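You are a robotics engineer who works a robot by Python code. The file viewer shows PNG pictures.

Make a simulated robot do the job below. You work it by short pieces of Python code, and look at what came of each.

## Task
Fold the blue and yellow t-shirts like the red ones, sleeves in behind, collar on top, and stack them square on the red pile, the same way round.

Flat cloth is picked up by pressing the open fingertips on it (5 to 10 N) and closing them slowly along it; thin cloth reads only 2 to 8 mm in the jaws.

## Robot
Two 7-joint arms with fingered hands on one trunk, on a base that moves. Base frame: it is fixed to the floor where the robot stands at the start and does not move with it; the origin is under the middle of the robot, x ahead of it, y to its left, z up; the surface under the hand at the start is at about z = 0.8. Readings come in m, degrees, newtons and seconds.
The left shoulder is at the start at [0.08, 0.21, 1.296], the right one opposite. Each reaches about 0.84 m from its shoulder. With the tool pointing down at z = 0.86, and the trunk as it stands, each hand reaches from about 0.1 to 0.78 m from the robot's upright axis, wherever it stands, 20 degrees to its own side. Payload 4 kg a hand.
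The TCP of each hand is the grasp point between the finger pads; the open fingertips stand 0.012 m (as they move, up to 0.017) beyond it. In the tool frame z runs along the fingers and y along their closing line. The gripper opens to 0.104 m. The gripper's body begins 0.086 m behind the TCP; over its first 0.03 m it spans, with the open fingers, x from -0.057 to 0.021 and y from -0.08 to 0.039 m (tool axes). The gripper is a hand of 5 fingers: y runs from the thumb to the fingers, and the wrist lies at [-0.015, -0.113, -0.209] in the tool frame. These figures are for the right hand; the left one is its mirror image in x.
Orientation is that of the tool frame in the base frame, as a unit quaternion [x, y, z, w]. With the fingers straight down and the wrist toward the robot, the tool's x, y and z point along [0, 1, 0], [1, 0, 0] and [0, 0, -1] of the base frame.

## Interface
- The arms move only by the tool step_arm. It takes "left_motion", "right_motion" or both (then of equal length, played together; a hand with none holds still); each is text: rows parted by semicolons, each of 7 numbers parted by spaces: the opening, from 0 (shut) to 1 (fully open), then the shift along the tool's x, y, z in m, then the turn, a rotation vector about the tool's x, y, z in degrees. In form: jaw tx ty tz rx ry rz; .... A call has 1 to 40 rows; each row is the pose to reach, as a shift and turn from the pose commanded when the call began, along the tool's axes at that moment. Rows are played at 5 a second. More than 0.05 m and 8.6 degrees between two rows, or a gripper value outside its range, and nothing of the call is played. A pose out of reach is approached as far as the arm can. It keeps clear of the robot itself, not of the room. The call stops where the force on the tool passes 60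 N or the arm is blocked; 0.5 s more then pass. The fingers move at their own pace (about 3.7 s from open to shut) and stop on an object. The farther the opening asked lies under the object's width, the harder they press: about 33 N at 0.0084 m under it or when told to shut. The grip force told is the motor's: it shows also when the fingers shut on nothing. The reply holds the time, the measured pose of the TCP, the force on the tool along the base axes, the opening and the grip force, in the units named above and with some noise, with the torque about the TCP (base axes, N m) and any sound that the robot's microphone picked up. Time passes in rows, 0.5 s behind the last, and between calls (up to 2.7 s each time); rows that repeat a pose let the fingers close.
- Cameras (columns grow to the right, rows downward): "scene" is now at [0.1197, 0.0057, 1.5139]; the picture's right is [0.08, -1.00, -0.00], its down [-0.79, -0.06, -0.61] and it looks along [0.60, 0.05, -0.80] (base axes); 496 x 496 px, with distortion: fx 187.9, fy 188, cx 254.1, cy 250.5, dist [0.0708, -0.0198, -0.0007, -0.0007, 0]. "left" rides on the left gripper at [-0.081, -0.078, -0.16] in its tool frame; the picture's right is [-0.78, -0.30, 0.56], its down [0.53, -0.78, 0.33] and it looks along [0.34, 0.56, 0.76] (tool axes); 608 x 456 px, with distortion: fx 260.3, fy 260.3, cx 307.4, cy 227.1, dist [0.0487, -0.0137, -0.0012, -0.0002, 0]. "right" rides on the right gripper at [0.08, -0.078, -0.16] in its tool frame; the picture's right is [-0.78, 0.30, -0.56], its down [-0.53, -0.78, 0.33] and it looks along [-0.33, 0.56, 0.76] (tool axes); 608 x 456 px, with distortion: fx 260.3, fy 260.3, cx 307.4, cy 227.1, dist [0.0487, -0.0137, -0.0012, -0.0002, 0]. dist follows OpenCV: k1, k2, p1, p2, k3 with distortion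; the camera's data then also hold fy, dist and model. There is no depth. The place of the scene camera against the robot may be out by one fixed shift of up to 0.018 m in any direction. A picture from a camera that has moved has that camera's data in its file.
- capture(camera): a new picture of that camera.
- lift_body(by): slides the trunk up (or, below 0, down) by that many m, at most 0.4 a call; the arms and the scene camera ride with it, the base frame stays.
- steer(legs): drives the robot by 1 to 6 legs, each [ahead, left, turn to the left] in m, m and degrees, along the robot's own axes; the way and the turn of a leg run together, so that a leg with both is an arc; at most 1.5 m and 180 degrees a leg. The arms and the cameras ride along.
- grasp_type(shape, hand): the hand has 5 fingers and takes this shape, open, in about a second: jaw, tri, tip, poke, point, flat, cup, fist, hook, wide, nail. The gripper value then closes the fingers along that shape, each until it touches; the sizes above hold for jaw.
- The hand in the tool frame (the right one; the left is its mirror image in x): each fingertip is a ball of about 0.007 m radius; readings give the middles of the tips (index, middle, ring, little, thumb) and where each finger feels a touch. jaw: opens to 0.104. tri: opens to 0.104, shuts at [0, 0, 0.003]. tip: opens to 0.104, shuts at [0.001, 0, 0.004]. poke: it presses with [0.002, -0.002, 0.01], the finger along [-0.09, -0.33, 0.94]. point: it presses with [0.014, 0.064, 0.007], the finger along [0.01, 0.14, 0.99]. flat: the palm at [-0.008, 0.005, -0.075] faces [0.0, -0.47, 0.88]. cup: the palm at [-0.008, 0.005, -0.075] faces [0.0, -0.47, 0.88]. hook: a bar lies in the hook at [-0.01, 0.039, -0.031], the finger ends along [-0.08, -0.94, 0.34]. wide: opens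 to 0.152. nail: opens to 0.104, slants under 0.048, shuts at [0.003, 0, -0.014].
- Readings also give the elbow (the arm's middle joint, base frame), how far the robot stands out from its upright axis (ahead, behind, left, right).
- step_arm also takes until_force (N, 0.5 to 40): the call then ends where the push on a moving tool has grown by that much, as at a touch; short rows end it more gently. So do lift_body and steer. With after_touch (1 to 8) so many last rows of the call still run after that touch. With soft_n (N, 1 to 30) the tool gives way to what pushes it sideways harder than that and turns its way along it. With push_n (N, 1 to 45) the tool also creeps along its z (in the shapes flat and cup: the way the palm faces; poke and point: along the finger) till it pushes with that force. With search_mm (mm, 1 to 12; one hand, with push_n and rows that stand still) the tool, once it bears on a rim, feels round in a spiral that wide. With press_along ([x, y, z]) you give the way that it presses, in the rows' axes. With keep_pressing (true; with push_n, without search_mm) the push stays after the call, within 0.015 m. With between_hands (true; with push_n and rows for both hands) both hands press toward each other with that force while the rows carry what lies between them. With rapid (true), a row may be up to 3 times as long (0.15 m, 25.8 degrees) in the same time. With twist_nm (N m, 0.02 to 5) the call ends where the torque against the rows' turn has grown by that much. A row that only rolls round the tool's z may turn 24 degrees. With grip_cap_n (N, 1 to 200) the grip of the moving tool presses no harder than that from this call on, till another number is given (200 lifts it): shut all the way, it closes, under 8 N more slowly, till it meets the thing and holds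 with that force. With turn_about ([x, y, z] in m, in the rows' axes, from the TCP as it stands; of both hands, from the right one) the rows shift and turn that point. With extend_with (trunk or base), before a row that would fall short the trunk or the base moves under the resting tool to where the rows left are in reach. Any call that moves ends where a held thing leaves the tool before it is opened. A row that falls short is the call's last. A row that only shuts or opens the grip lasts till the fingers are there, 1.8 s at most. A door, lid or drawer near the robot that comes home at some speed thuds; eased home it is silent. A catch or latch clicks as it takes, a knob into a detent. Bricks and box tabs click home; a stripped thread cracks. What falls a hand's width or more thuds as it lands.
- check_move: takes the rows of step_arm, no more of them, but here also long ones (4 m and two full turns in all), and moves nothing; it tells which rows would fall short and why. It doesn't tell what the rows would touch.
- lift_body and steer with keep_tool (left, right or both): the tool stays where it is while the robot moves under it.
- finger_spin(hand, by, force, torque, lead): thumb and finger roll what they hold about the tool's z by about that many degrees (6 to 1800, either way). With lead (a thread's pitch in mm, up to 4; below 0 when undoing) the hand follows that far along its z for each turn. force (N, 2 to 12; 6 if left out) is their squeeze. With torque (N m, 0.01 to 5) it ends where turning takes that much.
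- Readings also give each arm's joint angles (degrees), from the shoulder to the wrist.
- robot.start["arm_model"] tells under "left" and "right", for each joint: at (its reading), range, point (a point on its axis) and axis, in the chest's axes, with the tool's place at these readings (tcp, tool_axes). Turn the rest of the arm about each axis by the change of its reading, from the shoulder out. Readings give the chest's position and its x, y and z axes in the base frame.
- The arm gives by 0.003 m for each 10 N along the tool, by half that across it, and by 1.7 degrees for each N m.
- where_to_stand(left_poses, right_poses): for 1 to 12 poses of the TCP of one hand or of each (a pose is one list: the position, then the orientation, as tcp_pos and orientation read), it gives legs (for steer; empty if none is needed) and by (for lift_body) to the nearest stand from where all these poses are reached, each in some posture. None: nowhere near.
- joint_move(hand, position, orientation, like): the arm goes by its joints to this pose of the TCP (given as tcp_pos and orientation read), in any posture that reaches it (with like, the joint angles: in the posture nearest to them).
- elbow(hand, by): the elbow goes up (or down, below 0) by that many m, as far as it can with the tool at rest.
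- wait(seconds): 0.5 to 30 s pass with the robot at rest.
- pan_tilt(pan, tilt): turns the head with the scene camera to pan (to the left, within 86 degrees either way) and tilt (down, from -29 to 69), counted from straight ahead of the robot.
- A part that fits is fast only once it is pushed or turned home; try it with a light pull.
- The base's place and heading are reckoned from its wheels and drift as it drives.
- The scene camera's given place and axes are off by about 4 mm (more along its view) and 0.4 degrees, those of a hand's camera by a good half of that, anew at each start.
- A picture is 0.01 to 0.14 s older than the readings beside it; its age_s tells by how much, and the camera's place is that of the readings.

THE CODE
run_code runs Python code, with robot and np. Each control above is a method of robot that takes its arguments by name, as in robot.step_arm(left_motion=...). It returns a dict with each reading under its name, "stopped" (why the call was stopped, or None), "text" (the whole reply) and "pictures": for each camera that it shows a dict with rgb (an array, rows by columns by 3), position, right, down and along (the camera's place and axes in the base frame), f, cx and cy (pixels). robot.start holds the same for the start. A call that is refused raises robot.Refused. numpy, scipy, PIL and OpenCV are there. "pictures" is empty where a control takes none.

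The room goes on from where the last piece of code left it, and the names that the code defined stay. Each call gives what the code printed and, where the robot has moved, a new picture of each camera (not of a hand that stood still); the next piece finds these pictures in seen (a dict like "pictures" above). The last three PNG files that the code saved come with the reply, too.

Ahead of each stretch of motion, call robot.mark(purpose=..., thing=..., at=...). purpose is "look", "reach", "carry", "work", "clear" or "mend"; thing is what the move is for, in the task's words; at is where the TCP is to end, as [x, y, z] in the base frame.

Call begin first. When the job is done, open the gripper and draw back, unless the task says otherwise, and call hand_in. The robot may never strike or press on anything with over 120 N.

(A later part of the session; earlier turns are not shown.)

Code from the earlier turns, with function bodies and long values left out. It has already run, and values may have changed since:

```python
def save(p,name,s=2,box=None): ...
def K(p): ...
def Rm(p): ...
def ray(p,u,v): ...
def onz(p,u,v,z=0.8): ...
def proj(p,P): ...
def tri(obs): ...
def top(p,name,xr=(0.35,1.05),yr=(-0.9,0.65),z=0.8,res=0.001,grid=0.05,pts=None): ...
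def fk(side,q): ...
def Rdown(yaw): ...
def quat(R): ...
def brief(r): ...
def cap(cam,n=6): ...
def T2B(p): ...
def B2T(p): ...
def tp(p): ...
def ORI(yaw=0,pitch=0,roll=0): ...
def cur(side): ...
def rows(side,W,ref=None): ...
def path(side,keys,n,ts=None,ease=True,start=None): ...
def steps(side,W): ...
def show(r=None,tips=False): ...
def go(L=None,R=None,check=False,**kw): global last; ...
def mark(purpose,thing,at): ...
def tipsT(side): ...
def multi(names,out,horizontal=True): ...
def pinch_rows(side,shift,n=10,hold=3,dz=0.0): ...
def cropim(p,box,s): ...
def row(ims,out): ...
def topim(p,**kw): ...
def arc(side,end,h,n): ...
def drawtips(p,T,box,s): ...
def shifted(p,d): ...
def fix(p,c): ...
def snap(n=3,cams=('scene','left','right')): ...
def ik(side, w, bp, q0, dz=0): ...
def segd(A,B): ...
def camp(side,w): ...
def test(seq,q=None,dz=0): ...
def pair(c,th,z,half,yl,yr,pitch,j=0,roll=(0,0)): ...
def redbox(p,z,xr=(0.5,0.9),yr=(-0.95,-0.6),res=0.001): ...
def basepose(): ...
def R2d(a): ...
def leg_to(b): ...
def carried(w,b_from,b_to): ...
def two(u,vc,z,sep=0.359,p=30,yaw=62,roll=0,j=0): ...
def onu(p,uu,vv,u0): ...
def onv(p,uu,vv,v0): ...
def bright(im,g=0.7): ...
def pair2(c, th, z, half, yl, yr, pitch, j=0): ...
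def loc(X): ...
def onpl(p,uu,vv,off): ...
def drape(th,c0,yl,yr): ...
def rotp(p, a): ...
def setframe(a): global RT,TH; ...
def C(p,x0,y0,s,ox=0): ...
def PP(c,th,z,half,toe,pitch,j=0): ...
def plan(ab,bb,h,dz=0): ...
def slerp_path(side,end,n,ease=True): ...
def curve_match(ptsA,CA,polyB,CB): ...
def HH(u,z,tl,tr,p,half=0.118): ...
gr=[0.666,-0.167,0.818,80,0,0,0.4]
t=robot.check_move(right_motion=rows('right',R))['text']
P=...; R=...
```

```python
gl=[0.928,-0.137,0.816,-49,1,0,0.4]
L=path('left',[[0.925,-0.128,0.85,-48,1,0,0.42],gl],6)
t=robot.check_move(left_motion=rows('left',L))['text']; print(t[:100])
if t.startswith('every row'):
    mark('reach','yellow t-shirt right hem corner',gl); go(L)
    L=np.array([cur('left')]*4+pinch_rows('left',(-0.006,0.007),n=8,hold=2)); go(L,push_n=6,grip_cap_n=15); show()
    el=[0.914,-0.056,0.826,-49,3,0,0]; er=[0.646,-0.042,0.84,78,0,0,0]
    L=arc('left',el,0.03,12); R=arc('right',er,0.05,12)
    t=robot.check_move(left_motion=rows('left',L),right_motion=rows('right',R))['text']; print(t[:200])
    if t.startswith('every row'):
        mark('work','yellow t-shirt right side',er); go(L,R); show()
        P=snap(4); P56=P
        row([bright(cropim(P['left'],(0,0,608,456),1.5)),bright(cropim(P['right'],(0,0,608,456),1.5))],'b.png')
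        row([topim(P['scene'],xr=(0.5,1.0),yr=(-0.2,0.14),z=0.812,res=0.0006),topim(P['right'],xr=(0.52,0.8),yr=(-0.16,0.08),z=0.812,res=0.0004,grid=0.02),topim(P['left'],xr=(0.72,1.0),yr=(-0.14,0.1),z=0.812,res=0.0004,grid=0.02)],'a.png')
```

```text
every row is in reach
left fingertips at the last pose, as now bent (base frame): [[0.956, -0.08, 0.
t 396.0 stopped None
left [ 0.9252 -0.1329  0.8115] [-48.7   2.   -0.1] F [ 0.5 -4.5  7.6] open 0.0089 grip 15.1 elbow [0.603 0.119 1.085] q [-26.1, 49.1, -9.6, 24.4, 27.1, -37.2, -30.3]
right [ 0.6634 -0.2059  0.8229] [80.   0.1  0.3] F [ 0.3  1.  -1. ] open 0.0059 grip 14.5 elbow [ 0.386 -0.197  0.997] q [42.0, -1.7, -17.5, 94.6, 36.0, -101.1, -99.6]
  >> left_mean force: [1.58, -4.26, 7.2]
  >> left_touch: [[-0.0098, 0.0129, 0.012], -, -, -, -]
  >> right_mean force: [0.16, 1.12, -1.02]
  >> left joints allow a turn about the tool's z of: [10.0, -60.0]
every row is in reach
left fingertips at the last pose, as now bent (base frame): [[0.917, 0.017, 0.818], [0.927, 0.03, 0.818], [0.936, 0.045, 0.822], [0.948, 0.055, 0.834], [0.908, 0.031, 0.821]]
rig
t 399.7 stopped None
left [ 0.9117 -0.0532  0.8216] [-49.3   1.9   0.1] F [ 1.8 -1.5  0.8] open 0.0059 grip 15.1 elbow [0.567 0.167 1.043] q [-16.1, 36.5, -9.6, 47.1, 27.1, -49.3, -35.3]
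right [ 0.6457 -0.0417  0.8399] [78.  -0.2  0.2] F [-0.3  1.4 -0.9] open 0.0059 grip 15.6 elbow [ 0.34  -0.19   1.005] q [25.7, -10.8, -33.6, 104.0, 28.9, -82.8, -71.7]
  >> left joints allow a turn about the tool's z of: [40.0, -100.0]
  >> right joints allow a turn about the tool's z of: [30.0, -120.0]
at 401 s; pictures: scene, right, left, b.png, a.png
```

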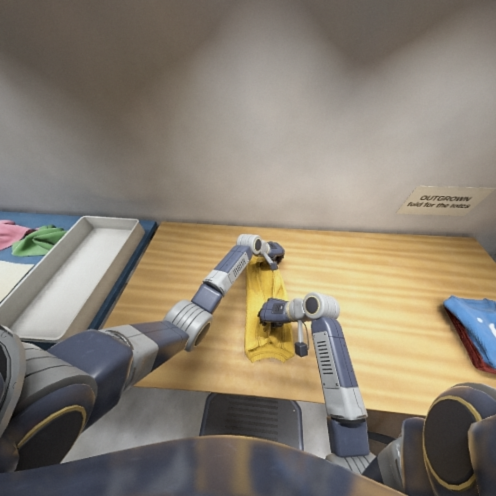

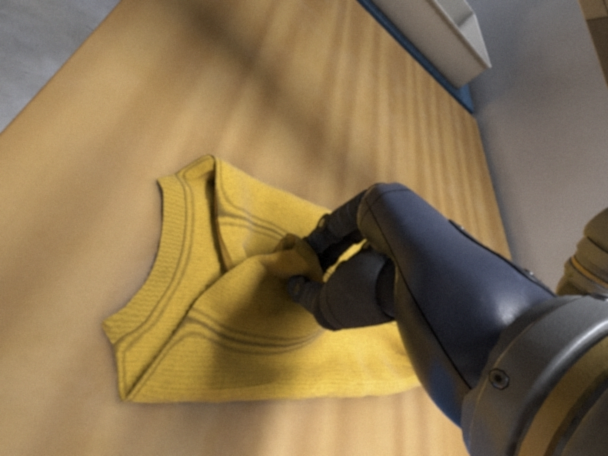

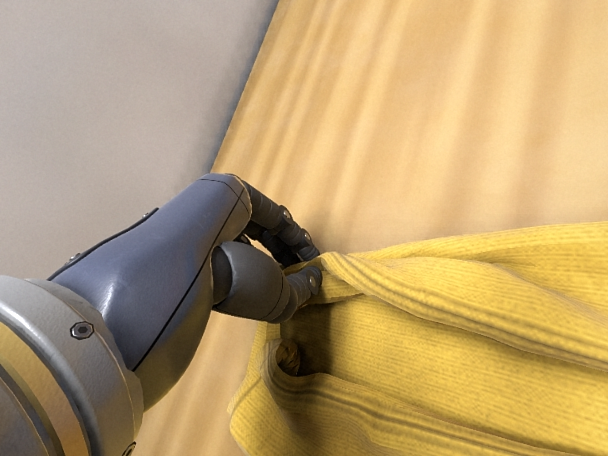

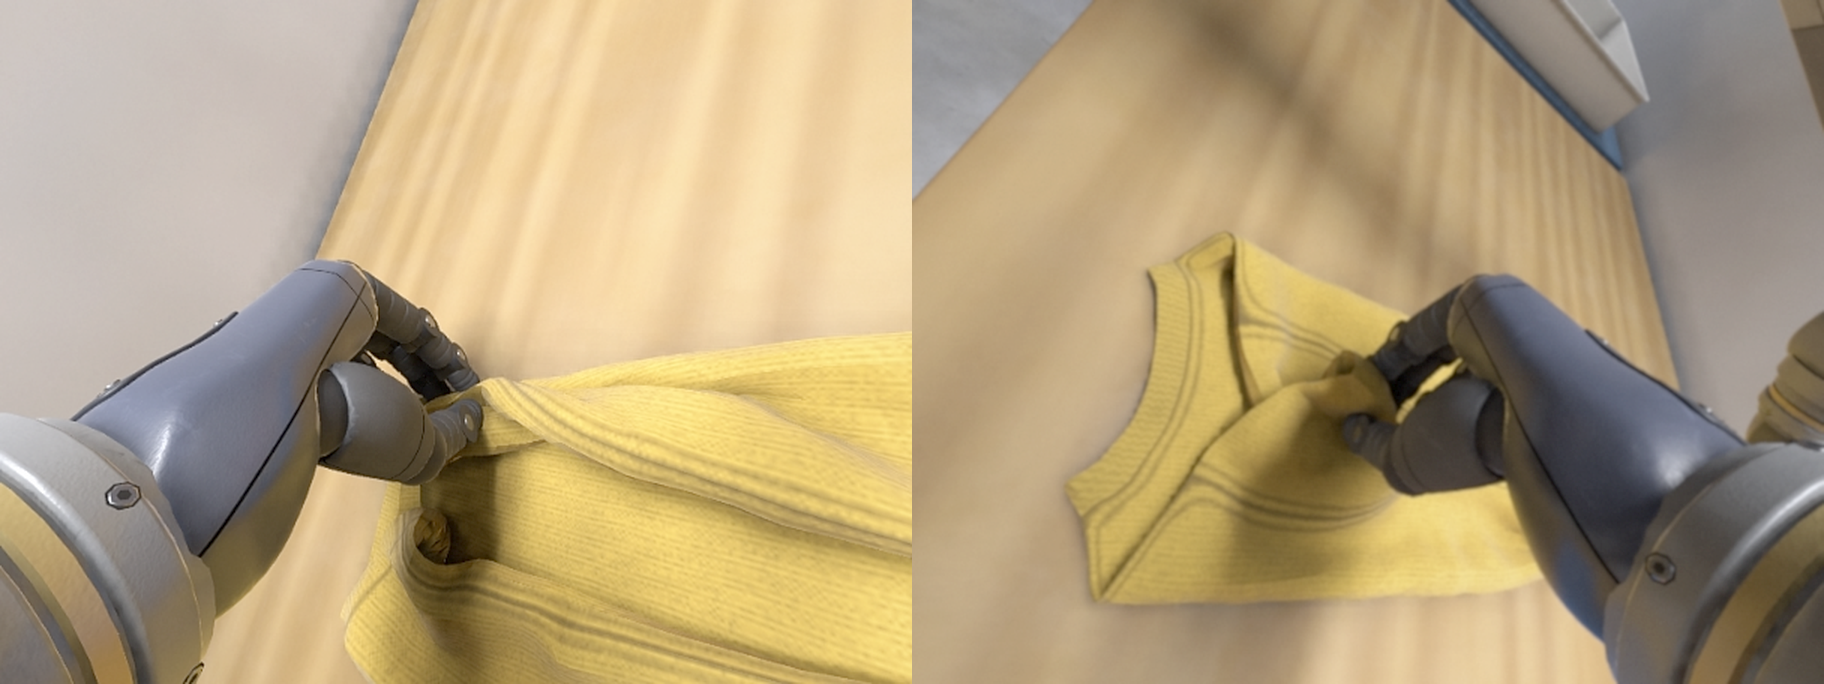

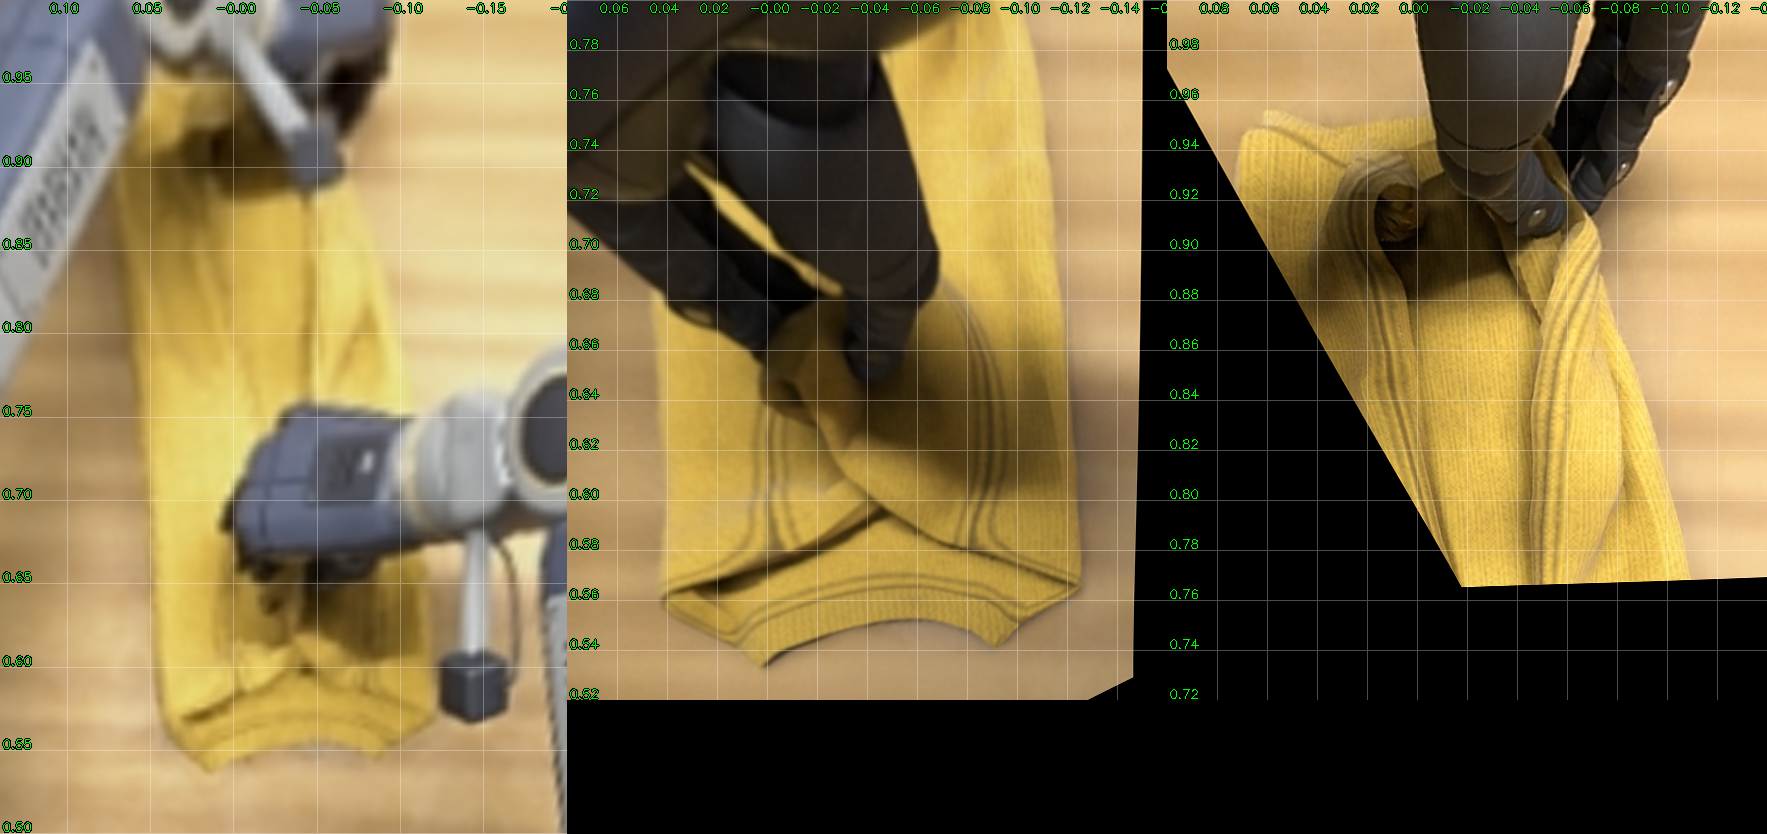

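```python
dl=[0.917,-0.072,0.818,-49,1,0,0]; dr=[0.646,-0.047,0.829,78,6,0,0]
L=list(path('left',[dl],3)); R=list(path('right',[dr],3))
for j in (0.15,0.28): L.append(np.r_[dl[:6],j]); R.append(np.r_[dr[:6],j])
hl=[0.925,0.062,0.885,-41,0,0,0.45]; hr=[0.925,-0.068,0.885,41,0,0,0.45]
n=16
L+=list(path('left',[[0.917,-0.068,0.865,-48,1,0,0.33],[0.92,0.03,0.895,-43,0,0,0.45],hl],n,ts=[0.25,0.62,1],start=L[-1]))
R+=list(path('right',[[0.648,-0.05,0.875,76,5,0,0.33],[0.76,-0.10,0.905,60,2,0,0.42],hr],n,ts=[0.25,0.6,1],start=R[-1]))
L=np.array(L);R=np.array(R); print(steps('left',L),steps('right',R))
print(np.array([np.linalg.norm(camp('left',a)-camp('right',b)) for a,b in zip(L,R)]).round(3))
t=robot.check_move(left_motion=rows('left',L),right_motion=rows('right',R))['text']; print(t[:300])
if t.startswith('every row'):
    mark('clear','yellow t-shirt right side',dr); go(L[:5],R[:5])
    mark('reach','yellow t-shirt hem',hl); go(L[5:],R[5:]); show()
    P=snap(5); P57=P
    row([topim(P['scene'],xr=(0.5,1.0),yr=(-0.18,0.14),z=0.815,res=0.0006),bright(topim(P['left'],xr=(0.74,1.0),yr=(-0.13,0.11),z=0.815,res=0.0004,grid=0.02)),bright(topim(P['right'],xr=(0.74,1.0),yr=(-0.13,0.11),z=0.815,res=0.0004,grid=0.02))],'a.png')
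```

```text
(np.float64(0.02922591419915823), np.float64(1.3687168603275088)) (np.float64(0.036933348535535836), np.float64(4.520217779195721))
[0.254 0.258 0.261 0.261 0.261 0.261 0.261 0.261 0.261 0.261 0.255 0.245
 0.235 0.224 0.207 0.189 0.17  0.152 0.136 0.122 0.111]
every row is in reach
left fingertips at the last pose, as now bent (base frame): [[0.922, 0.134, 0.881], [0.93, 0.148, 0.881], [0.935, 0.165, 0.885], [0.946, 0.176, 0.897], [0.91, 0.148, 0.883]]
right fingertips at the last pose, as now bent (base frame): [[0.931, 0.028, 0.882], [0.944, 0.017, 0.88
t 410.2 stopped None
left [0.9254 0.062  0.8846] [-40.9  -0.   -0.5] F [ 0.4  0.8 -0.4] open 0.0455 grip 0.0 elbow [0.558 0.201 1.034] q [-4.1, 33.3, -6.5, 64.7, 23.7, -66.4, -33.8]
right [ 0.9252 -0.0679  0.8843] [41.1  0.3  0.2] F [-0.4  2.9 -1.6] open 0.0459 grip 0.1 elbow [ 0.566 -0.253  1.043] q [11.4, 35.7, -32.5, 65.5, 34.0, -62.1, -26.0]
  >> left joints allow a turn about the tool's z of: [60.0, -130.0]
  >> right joints allow a turn about the tool's z of: [130.0, -60.0]
at 410 s; pictures: scene, right, left, a.png
```

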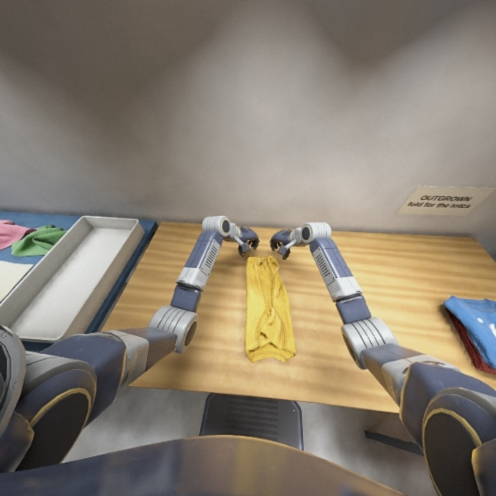

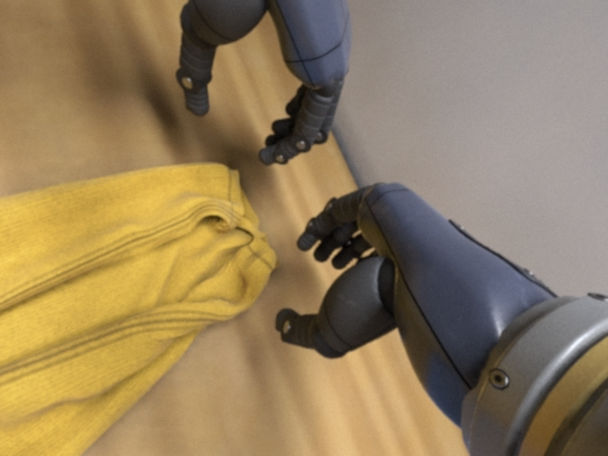

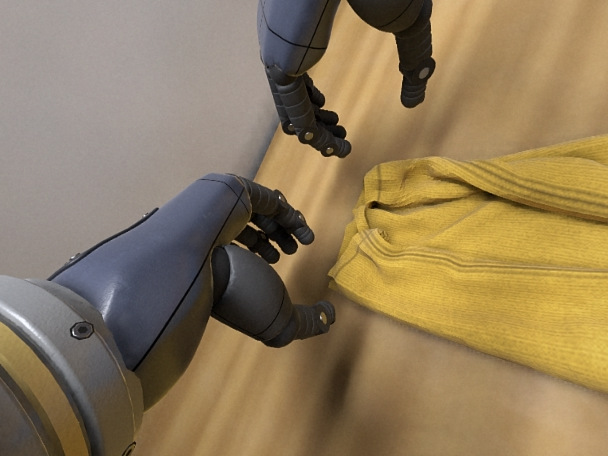

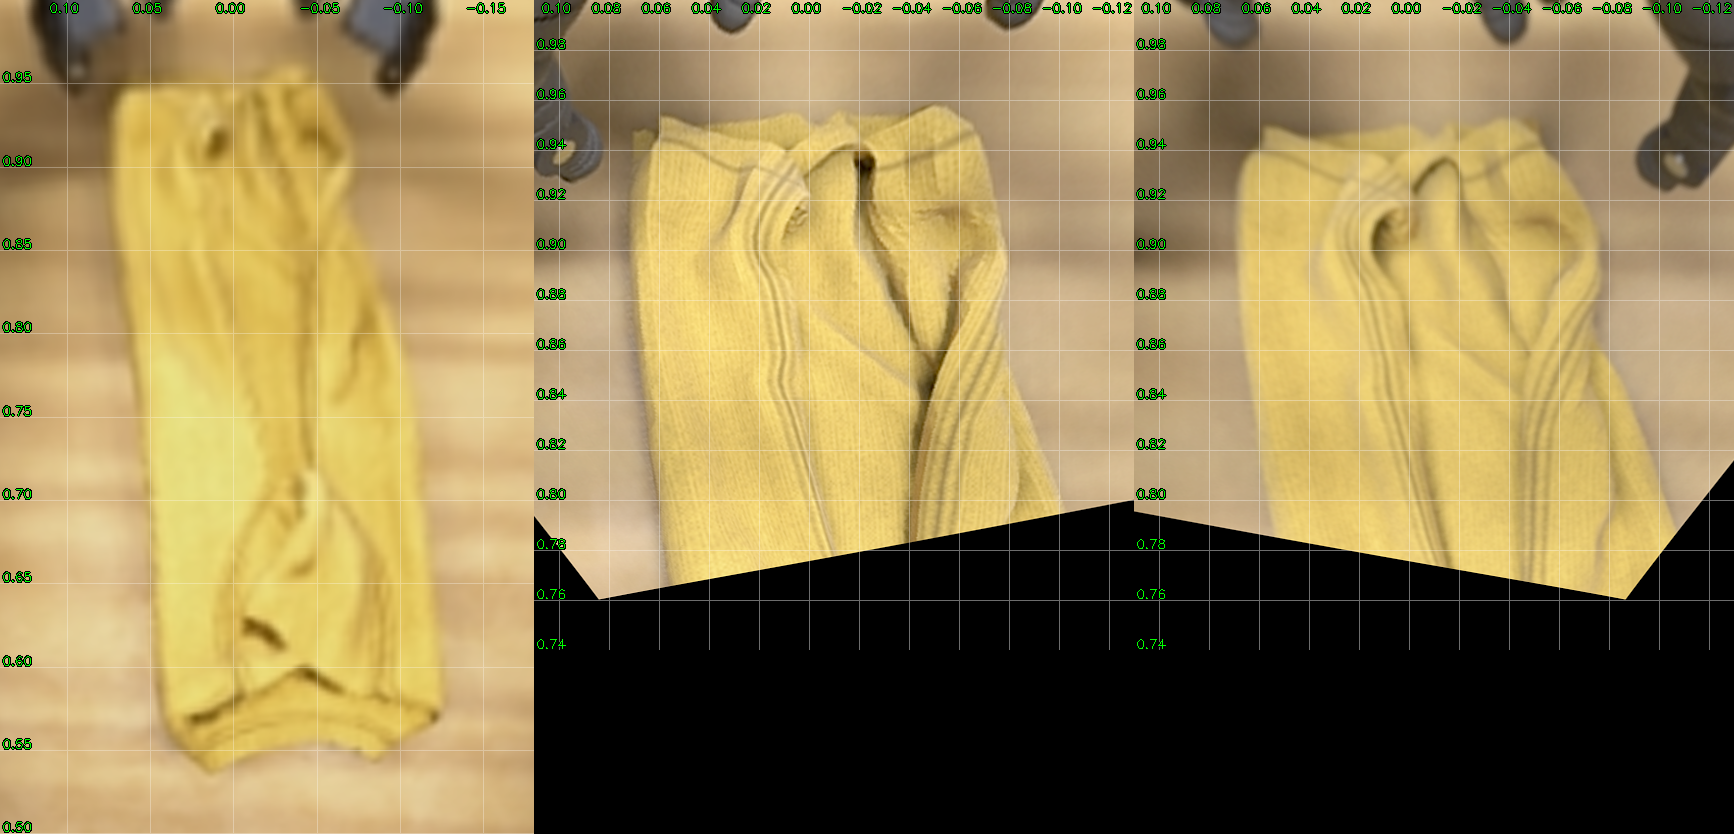

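```python
gl=[0.927,0.058,0.817,-41,0,0,0.45]; gr=[0.930,-0.055,0.819,41,0,0,0.45]
L=path('left',[gl],5); R=path('right',[gr],5)
t=robot.check_move(left_motion=rows('left',L),right_motion=rows('right',R))['text']; print(t[:300])
if t.startswith('every row'):
    mark('reach','yellow t-shirt hem',gl); go(L,R)
    L=np.array([cur('left')]*4+pinch_rows('left',(0,-0.003),n=8,hold=2)); R=np.array([cur('right')]*4+pinch_rows('right',(0,0.003),n=8,hold=2))
    go(L,R,push_n=6.5,grip_cap_n=15); show()
    el=[0.628,0.024,0.853,-46,15,0,0]; er=[0.634,-0.098,0.853,44,15,0,0]
    La_=arc('left',el,0.112,20); Ra_=arc('right',er,0.112,20)
    t=robot.check_move(left_motion=rows('left',La_),right_motion=rows('right',Ra_))['text']; print(t[:300], steps('left',La_))
    if t.startswith('every row'):
        mark('work','yellow t-shirt hem',el); go(La_[:5],Ra_[:5]); show()
        P=snap(3); P58=P
        row([bright(cropim(P['left'],(200,60,608,456),2)),bright(cropim(P['right'],(0,60,408,456),2))],'b.png')
```

```text
every row is in reach
left fingertips at the last pose, as now bent (base frame): [[0.938, 0.118, 0.813], [0.95, 0.132, 0.813], [0.959, 0.146, 0.817], [0.97, 0.157, 0.829], [0.893, 0.159, 0.814]]
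right fingertips at the last pose, as now bent (base frame): [[0.947, 0.055, 0.815], [0.96, 0.043, 0.815
t 417.8 stopped None
left [0.9301 0.0539 0.8116] [-40.8   0.6   0.4] F [3.3 2.  6.7] open 0.0092 grip 14.5 elbow [0.555 0.197 1.033] q [-5.7, 32.8, -6.5, 51.1, 26.1, -52.2, -39.1]
right [ 0.9319 -0.0521  0.811 ] [40.9  0.3 -0.1] F [ 2.8 -0.5  6.7] open 0.0092 grip 15.2 elbow [ 0.571 -0.239  1.043] q [6.1, 35.8, -32.0, 50.2, 36.4, -48.3, -30.6]
  >> left_mean force: [2.8, 2.29, 6.69]
  >> right_mean force: [2.35, 0.04, 6.6]
  >> left joints allow a turn about the tool's z of: [40.0, -110.0]
  >> right joints allow a turn about the tool's z of: [110.0, -40.0]
every row is in reach
left fingertips at the last pose, as now bent (base frame): [[0.625, 0.07, 0.848], [0.635, 0.084, 0.848], [0.645, 0.098, 0.85], [0.654, 0.11, 0.863], [0.617, 0.085, 0.846]]
right fingertips at the last pose, as now bent (base frame): [[0.641, -0.028, 0.851], [0.653, -0.041, 0.8 (np.float64(0.02940952382343219), np.float64(0.9416654098474148))
t 419.3 stopped None
left [0.8964 0.0512 0.8826] [-42.2   3.1   0.4] F [ 2.5 -0.7 -2.4] open 0.0044 grip 15.0 elbow [0.524 0.202 1.018] q [-4.6, 26.2, -6.9, 73.4, 24.3, -64.9, -34.3]
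right [ 0.8991 -0.0569  0.8846] [41.5  2.8 -0.1] F [-0.1  0.1  0. ] open 0.0041 grip 15.1 elbow [ 0.538 -0.249  1.026] q [12.2, 29.3, -31.9, 73.3, 31.4, -61.8, -25.8]
  >> left joints allow a turn about the tool's z of: [80.0, -150.0]
  >> right joints allow a turn about the tool's z of: [150.0, -80.0]
at 420 s; pictures: scene, right, left, b.png
```

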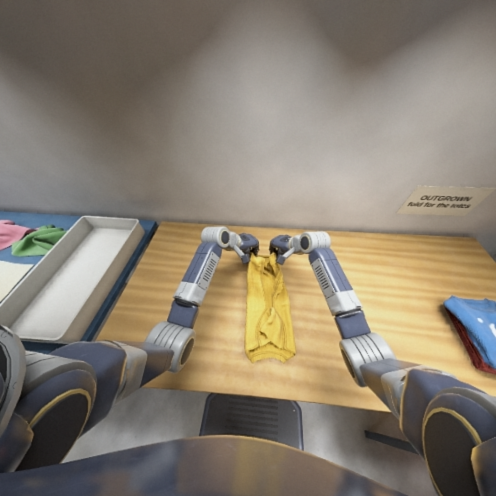

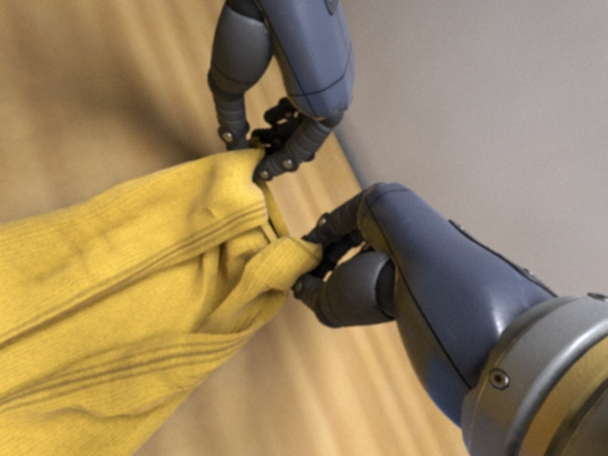

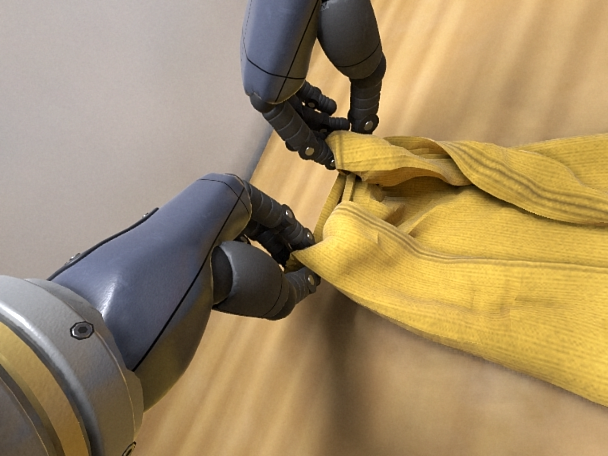

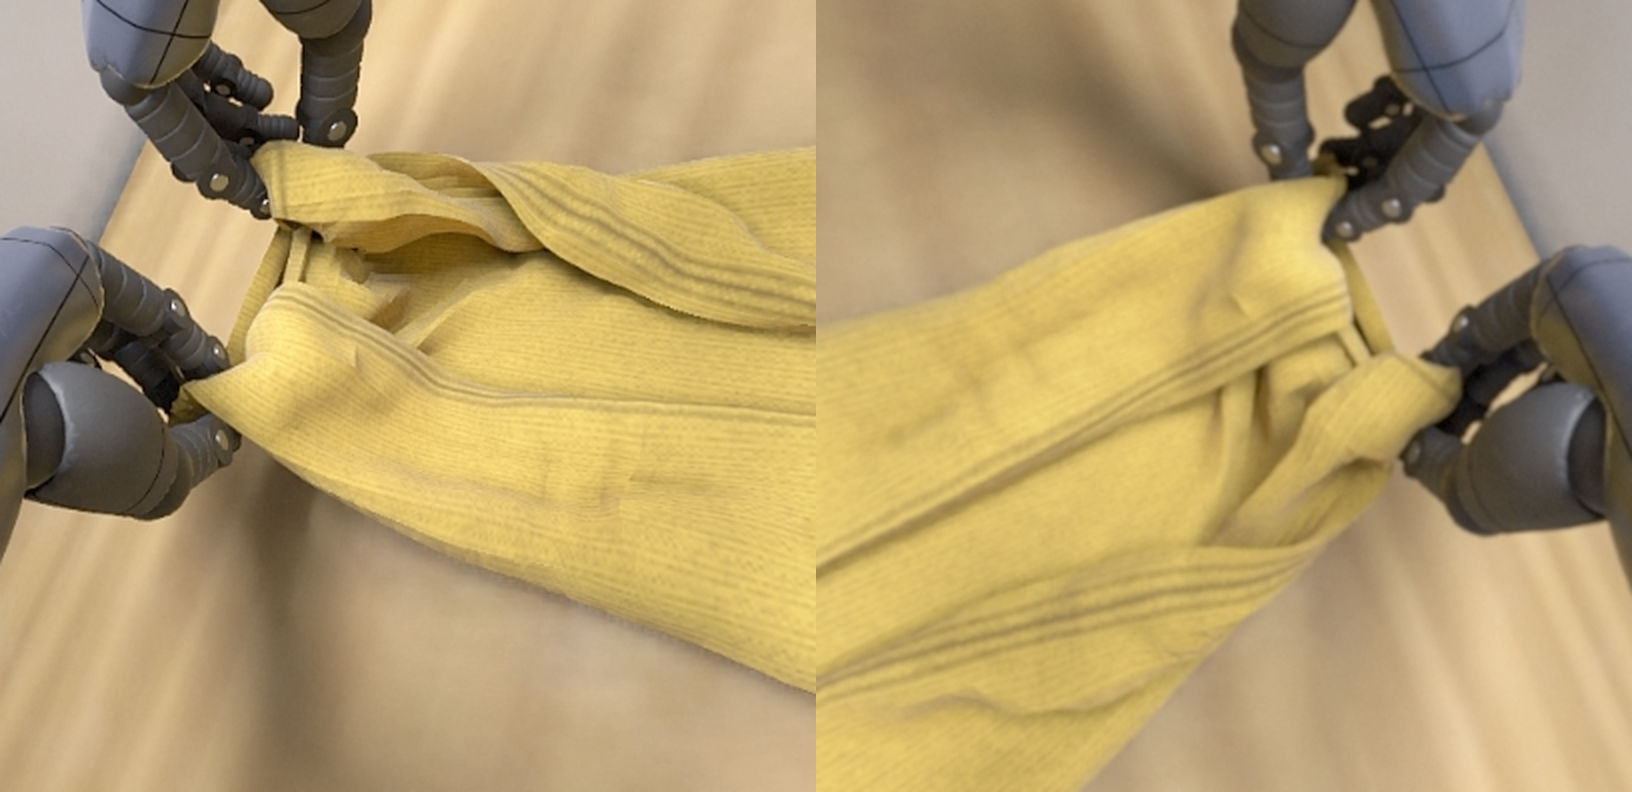

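```python
go(La_[5:],Ra_[5:]); show()
P=snap(4); P59=P
row([bright(cropim(P['left'],(0,0,608,456),1.5)),bright(cropim(P['right'],(0,0,608,456),1.5))],'b.png')
row([topim(P['scene'],xr=(0.5,0.85),yr=(-0.18,0.12),z=0.82,res=0.0005),bright(topim(P['left'],xr=(0.5,0.82),yr=(-0.16,0.1),z=0.82,res=0.00045,grid=0.02)),bright(topim(P['right'],xr=(0.5,0.82),yr=(-0.16,0.1),z=0.82,res=0.00045,grid=0.02))],'a.png')
```

```text
t 423.6 stopped None
left [0.6285 0.0232 0.8537] [-45.8  15.   -0.2] F [ 3.2  0.2 -1.5] open 0.0044 grip 14.6 elbow [0.242 0.25  1.05 ] q [-12.9, -31.2, -7.1, 112.8, 31.0, -38.2, -45.4]
right [ 0.6339 -0.0978  0.8524] [43.8 14.8  0.1] F [-0.8  0.7 -0.8] open 0.0037 grip 14.8 elbow [ 0.239 -0.142  1.059] q [22.9, -34.3, -8.1, 113.8, 46.9, -59.6, -78.3]
  >> left joints allow a turn about the tool's z of: [120.0, -30.0]
  >> right joints allow a turn about the tool's z of: [0.0, -100.0]
at 424 s; pictures: scene, right, left, b.png, a.png
```

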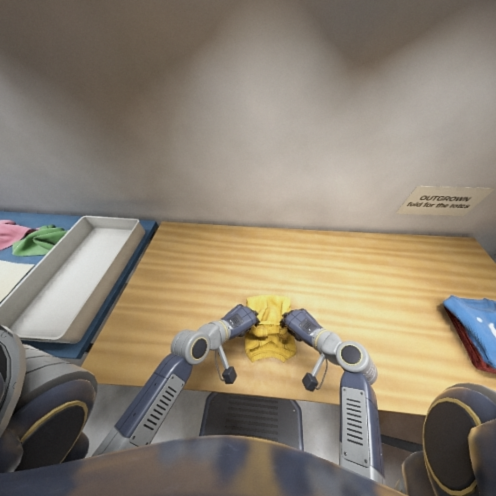

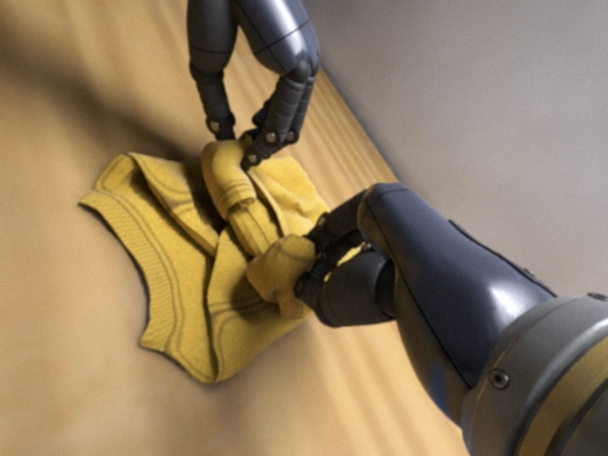

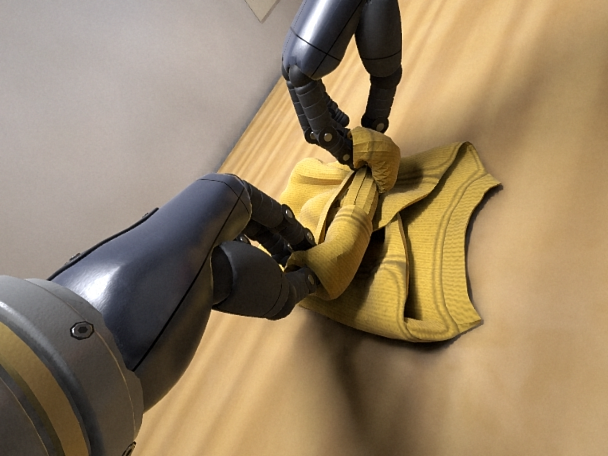

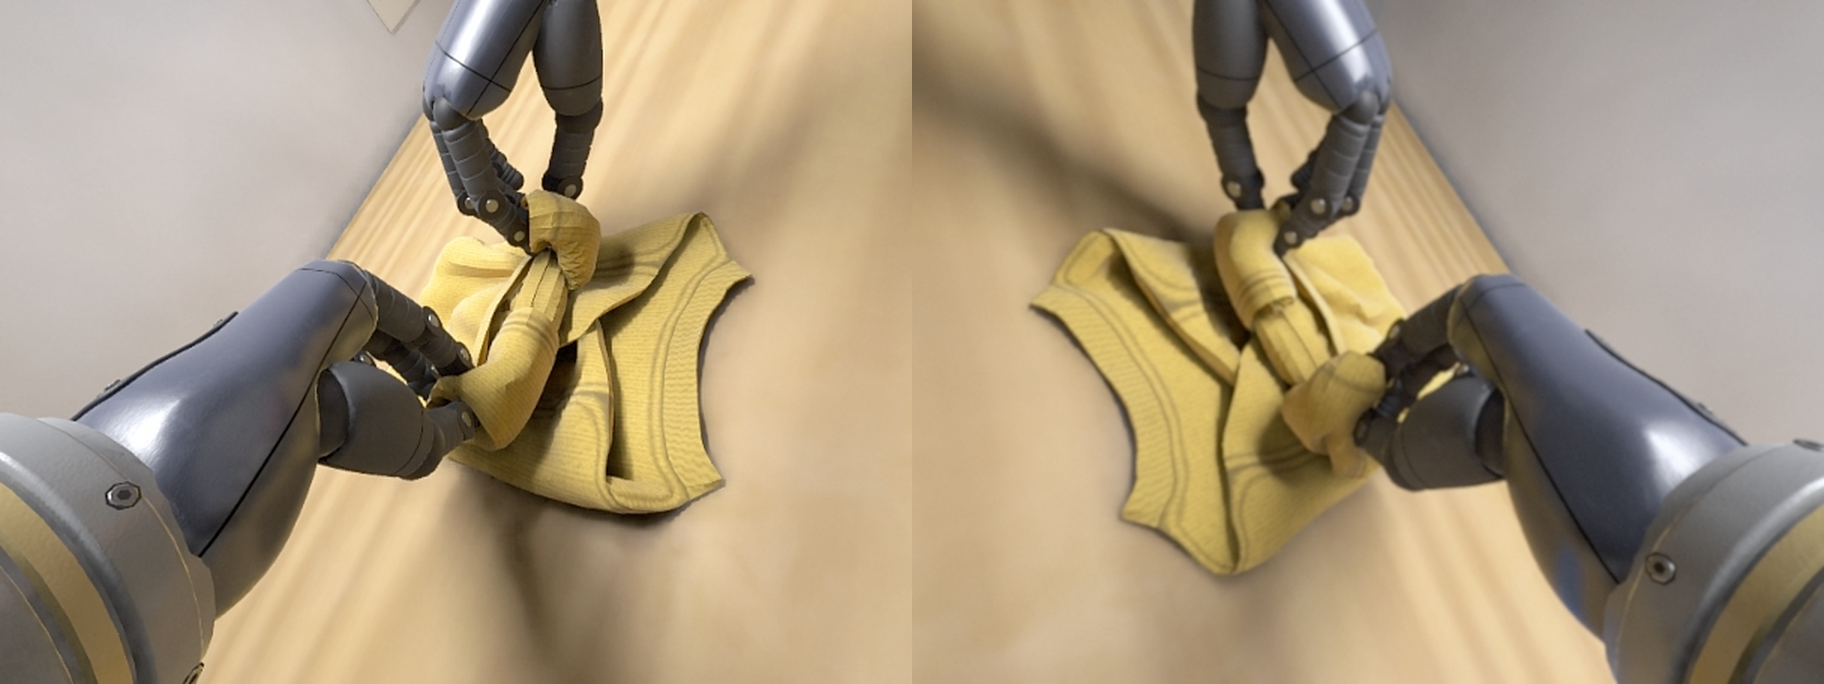

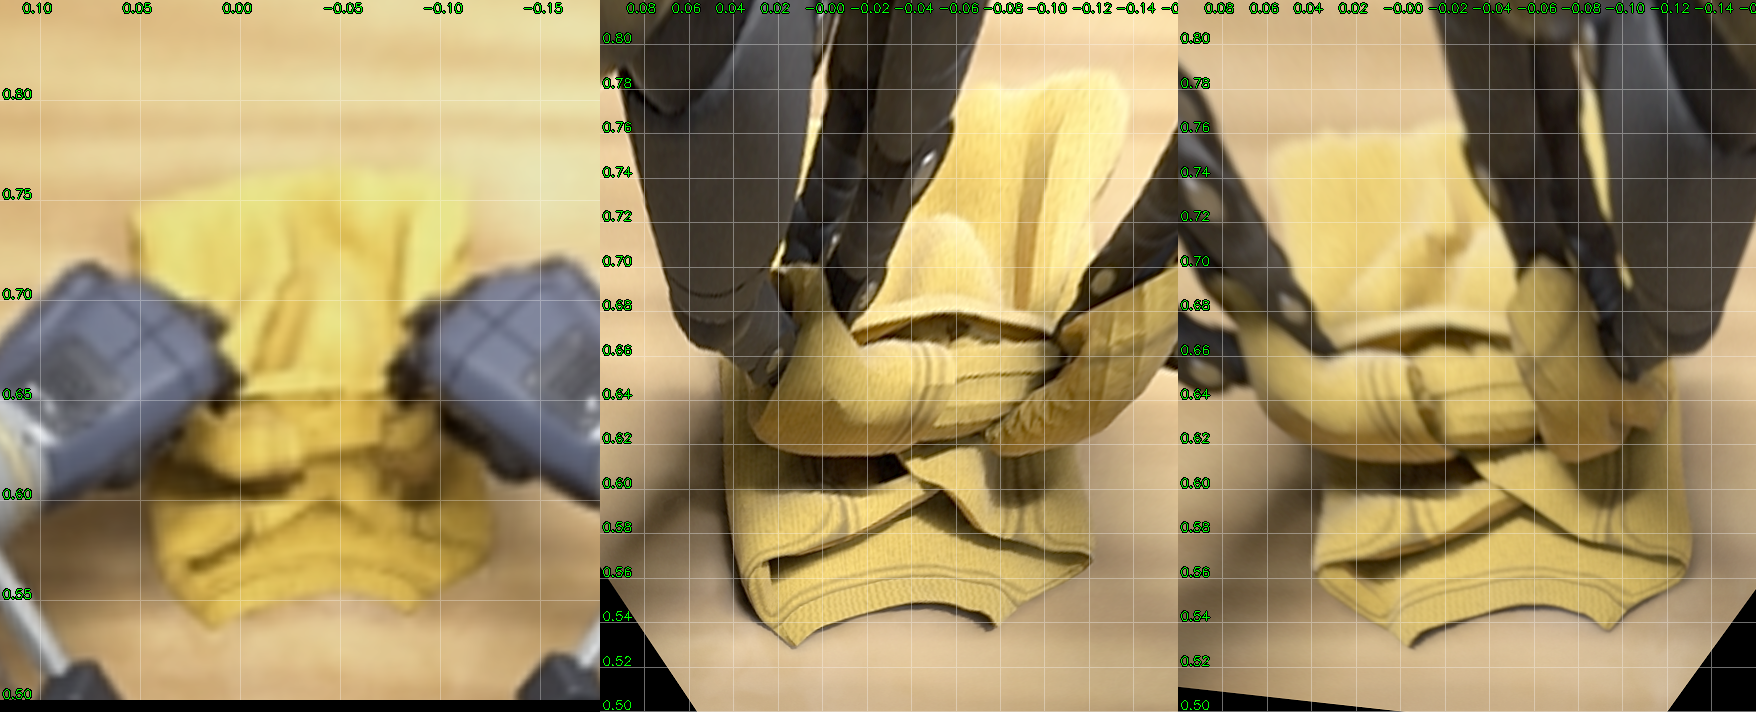

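```python
dl=[0.620,0.026,0.845,-44,42,0,0]; dr=[0.624,-0.102,0.845,44,42,0,0]
L=list(path('left',[dl],6)); R=list(path('right',[dr],6))
for j in (0.12,0.24): L.append(np.r_[dl[:2],dl[2]+j*0.02,dl[3:6],j]); R.append(np.r_[dr[:2],dr[2]+j*0.02,dr[3:6],j])
hl=[0.735,0.05,0.915,-30,0,0,0.44]; hr=[0.745,-0.105,0.915,30,0,0,0.44]
n=15
L+=list(path('left',[[0.597,0.042,0.857,-44,40,0,0.3],[0.60,0.06,0.90,-42,30,0,0.38],[0.67,0.058,0.925,-36,14,0,0.44],hl],n,ts=[0.22,0.42,0.7,1],start=L[-1]))
R+=list(path('right',[[0.601,-0.118,0.857,44,40,0,0.3],[0.605,-0.135,0.90,42,30,0,0.38],[0.68,-0.12,0.925,36,14,0,0.44],hr],n,ts=[0.22,0.42,0.7,1],start=R[-1]))
L=np.array(L);R=np.array(R); print(steps('left',L),steps('right',R))
print(np.array([np.linalg.norm(camp('left',a)-camp('right',b)) for a,b in zip(L,R)]).round(3))
t=robot.check_move(left_motion=rows('left',L),right_motion=rows('right',R))['text']; print(t[:600])
```

```text
(np.float64(0.027813246288516266), np.float64(5.645840975231386)) (np.float64(0.030154677903312638), np.float64(5.6679969609775664))
[0.182 0.197 0.213 0.226 0.236 0.242 0.242 0.242 0.247 0.253 0.261 0.27
 0.278 0.279 0.264 0.237 0.207 0.18  0.157 0.136 0.119 0.105 0.094]
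every row is in reach
left fingertips at the last pose, as now bent (base frame): [[0.734, 0.106, 0.911], [0.739, 0.123, 0.912], [0.743, 0.14, 0.915], [0.751, 0.153, 0.927], [0.724, 0.118, 0.914]]
right fingertips at the last pose, as now bent (base frame): [[0.757, -0.025, 0.911], [0.762, -0.043, 0.913], [0.772, -0.057, 0.915], [0.781, -0.068, 0.927], [0.749, -0.038, 0.914]]
at 424 s; pictures: scene
```

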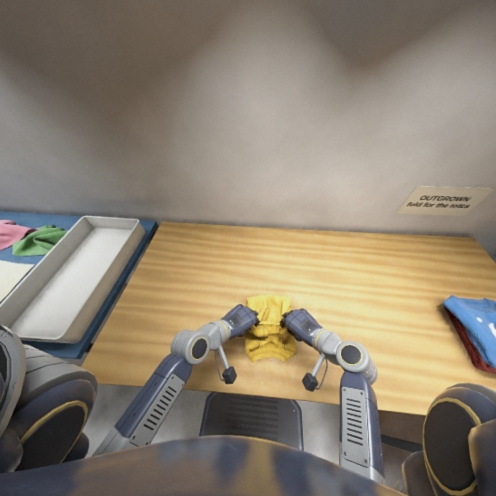

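```python
mark('work','yellow t-shirt hem',dl); go(L[:8],R[:8])
mark('reach','folded yellow t-shirt',hl); go(L[8:],R[8:]); show()
P=snap(5); P60=P
row([bright(cropim(P['left'],(0,0,608,456),1.5)),bright(cropim(P['right'],(0,0,608,456),1.5))],'b.png')
row([topim(P['scene'],xr=(0.5,0.82),yr=(-0.18,0.12),z=0.82,res=0.00045),bright(topim(P['left'],xr=(0.5,0.82),yr=(-0.16,0.1),z=0.82,res=0.00045,grid=0.02)),bright(topim(P['right'],xr=(0.5,0.82),yr=(-0.16,0.1),z=0.82,res=0.00045,grid=0.02))],'a.png')
```

```text
t 429.7 stopped None
left [0.7359 0.0504 0.9148] [-29.5  -0.1   0.2] F [ 0.7 -0.2 -1. ] open 0.0455 grip 0.1 elbow [0.389 0.217 0.996] q [-3.2, -0.5, -18.1, 112.0, 4.8, -74.9, -8.2]
right [ 0.7463 -0.1047  0.9143] [29.9 -0.3 -0. ] F [-1.3 -0.4 -0.7] open 0.044 grip 0.1 elbow [ 0.384 -0.213  0.996] q [11.8, -1.2, -20.1, 112.6, 12.6, -76.9, -20.7]
  >> left joints allow a turn about the tool's z of: [210.0, -90.0]
  >> right joints allow a turn about the tool's z of: [90.0, -200.0]
at 430 s; pictures: scene, right, left, b.png, a.png
```

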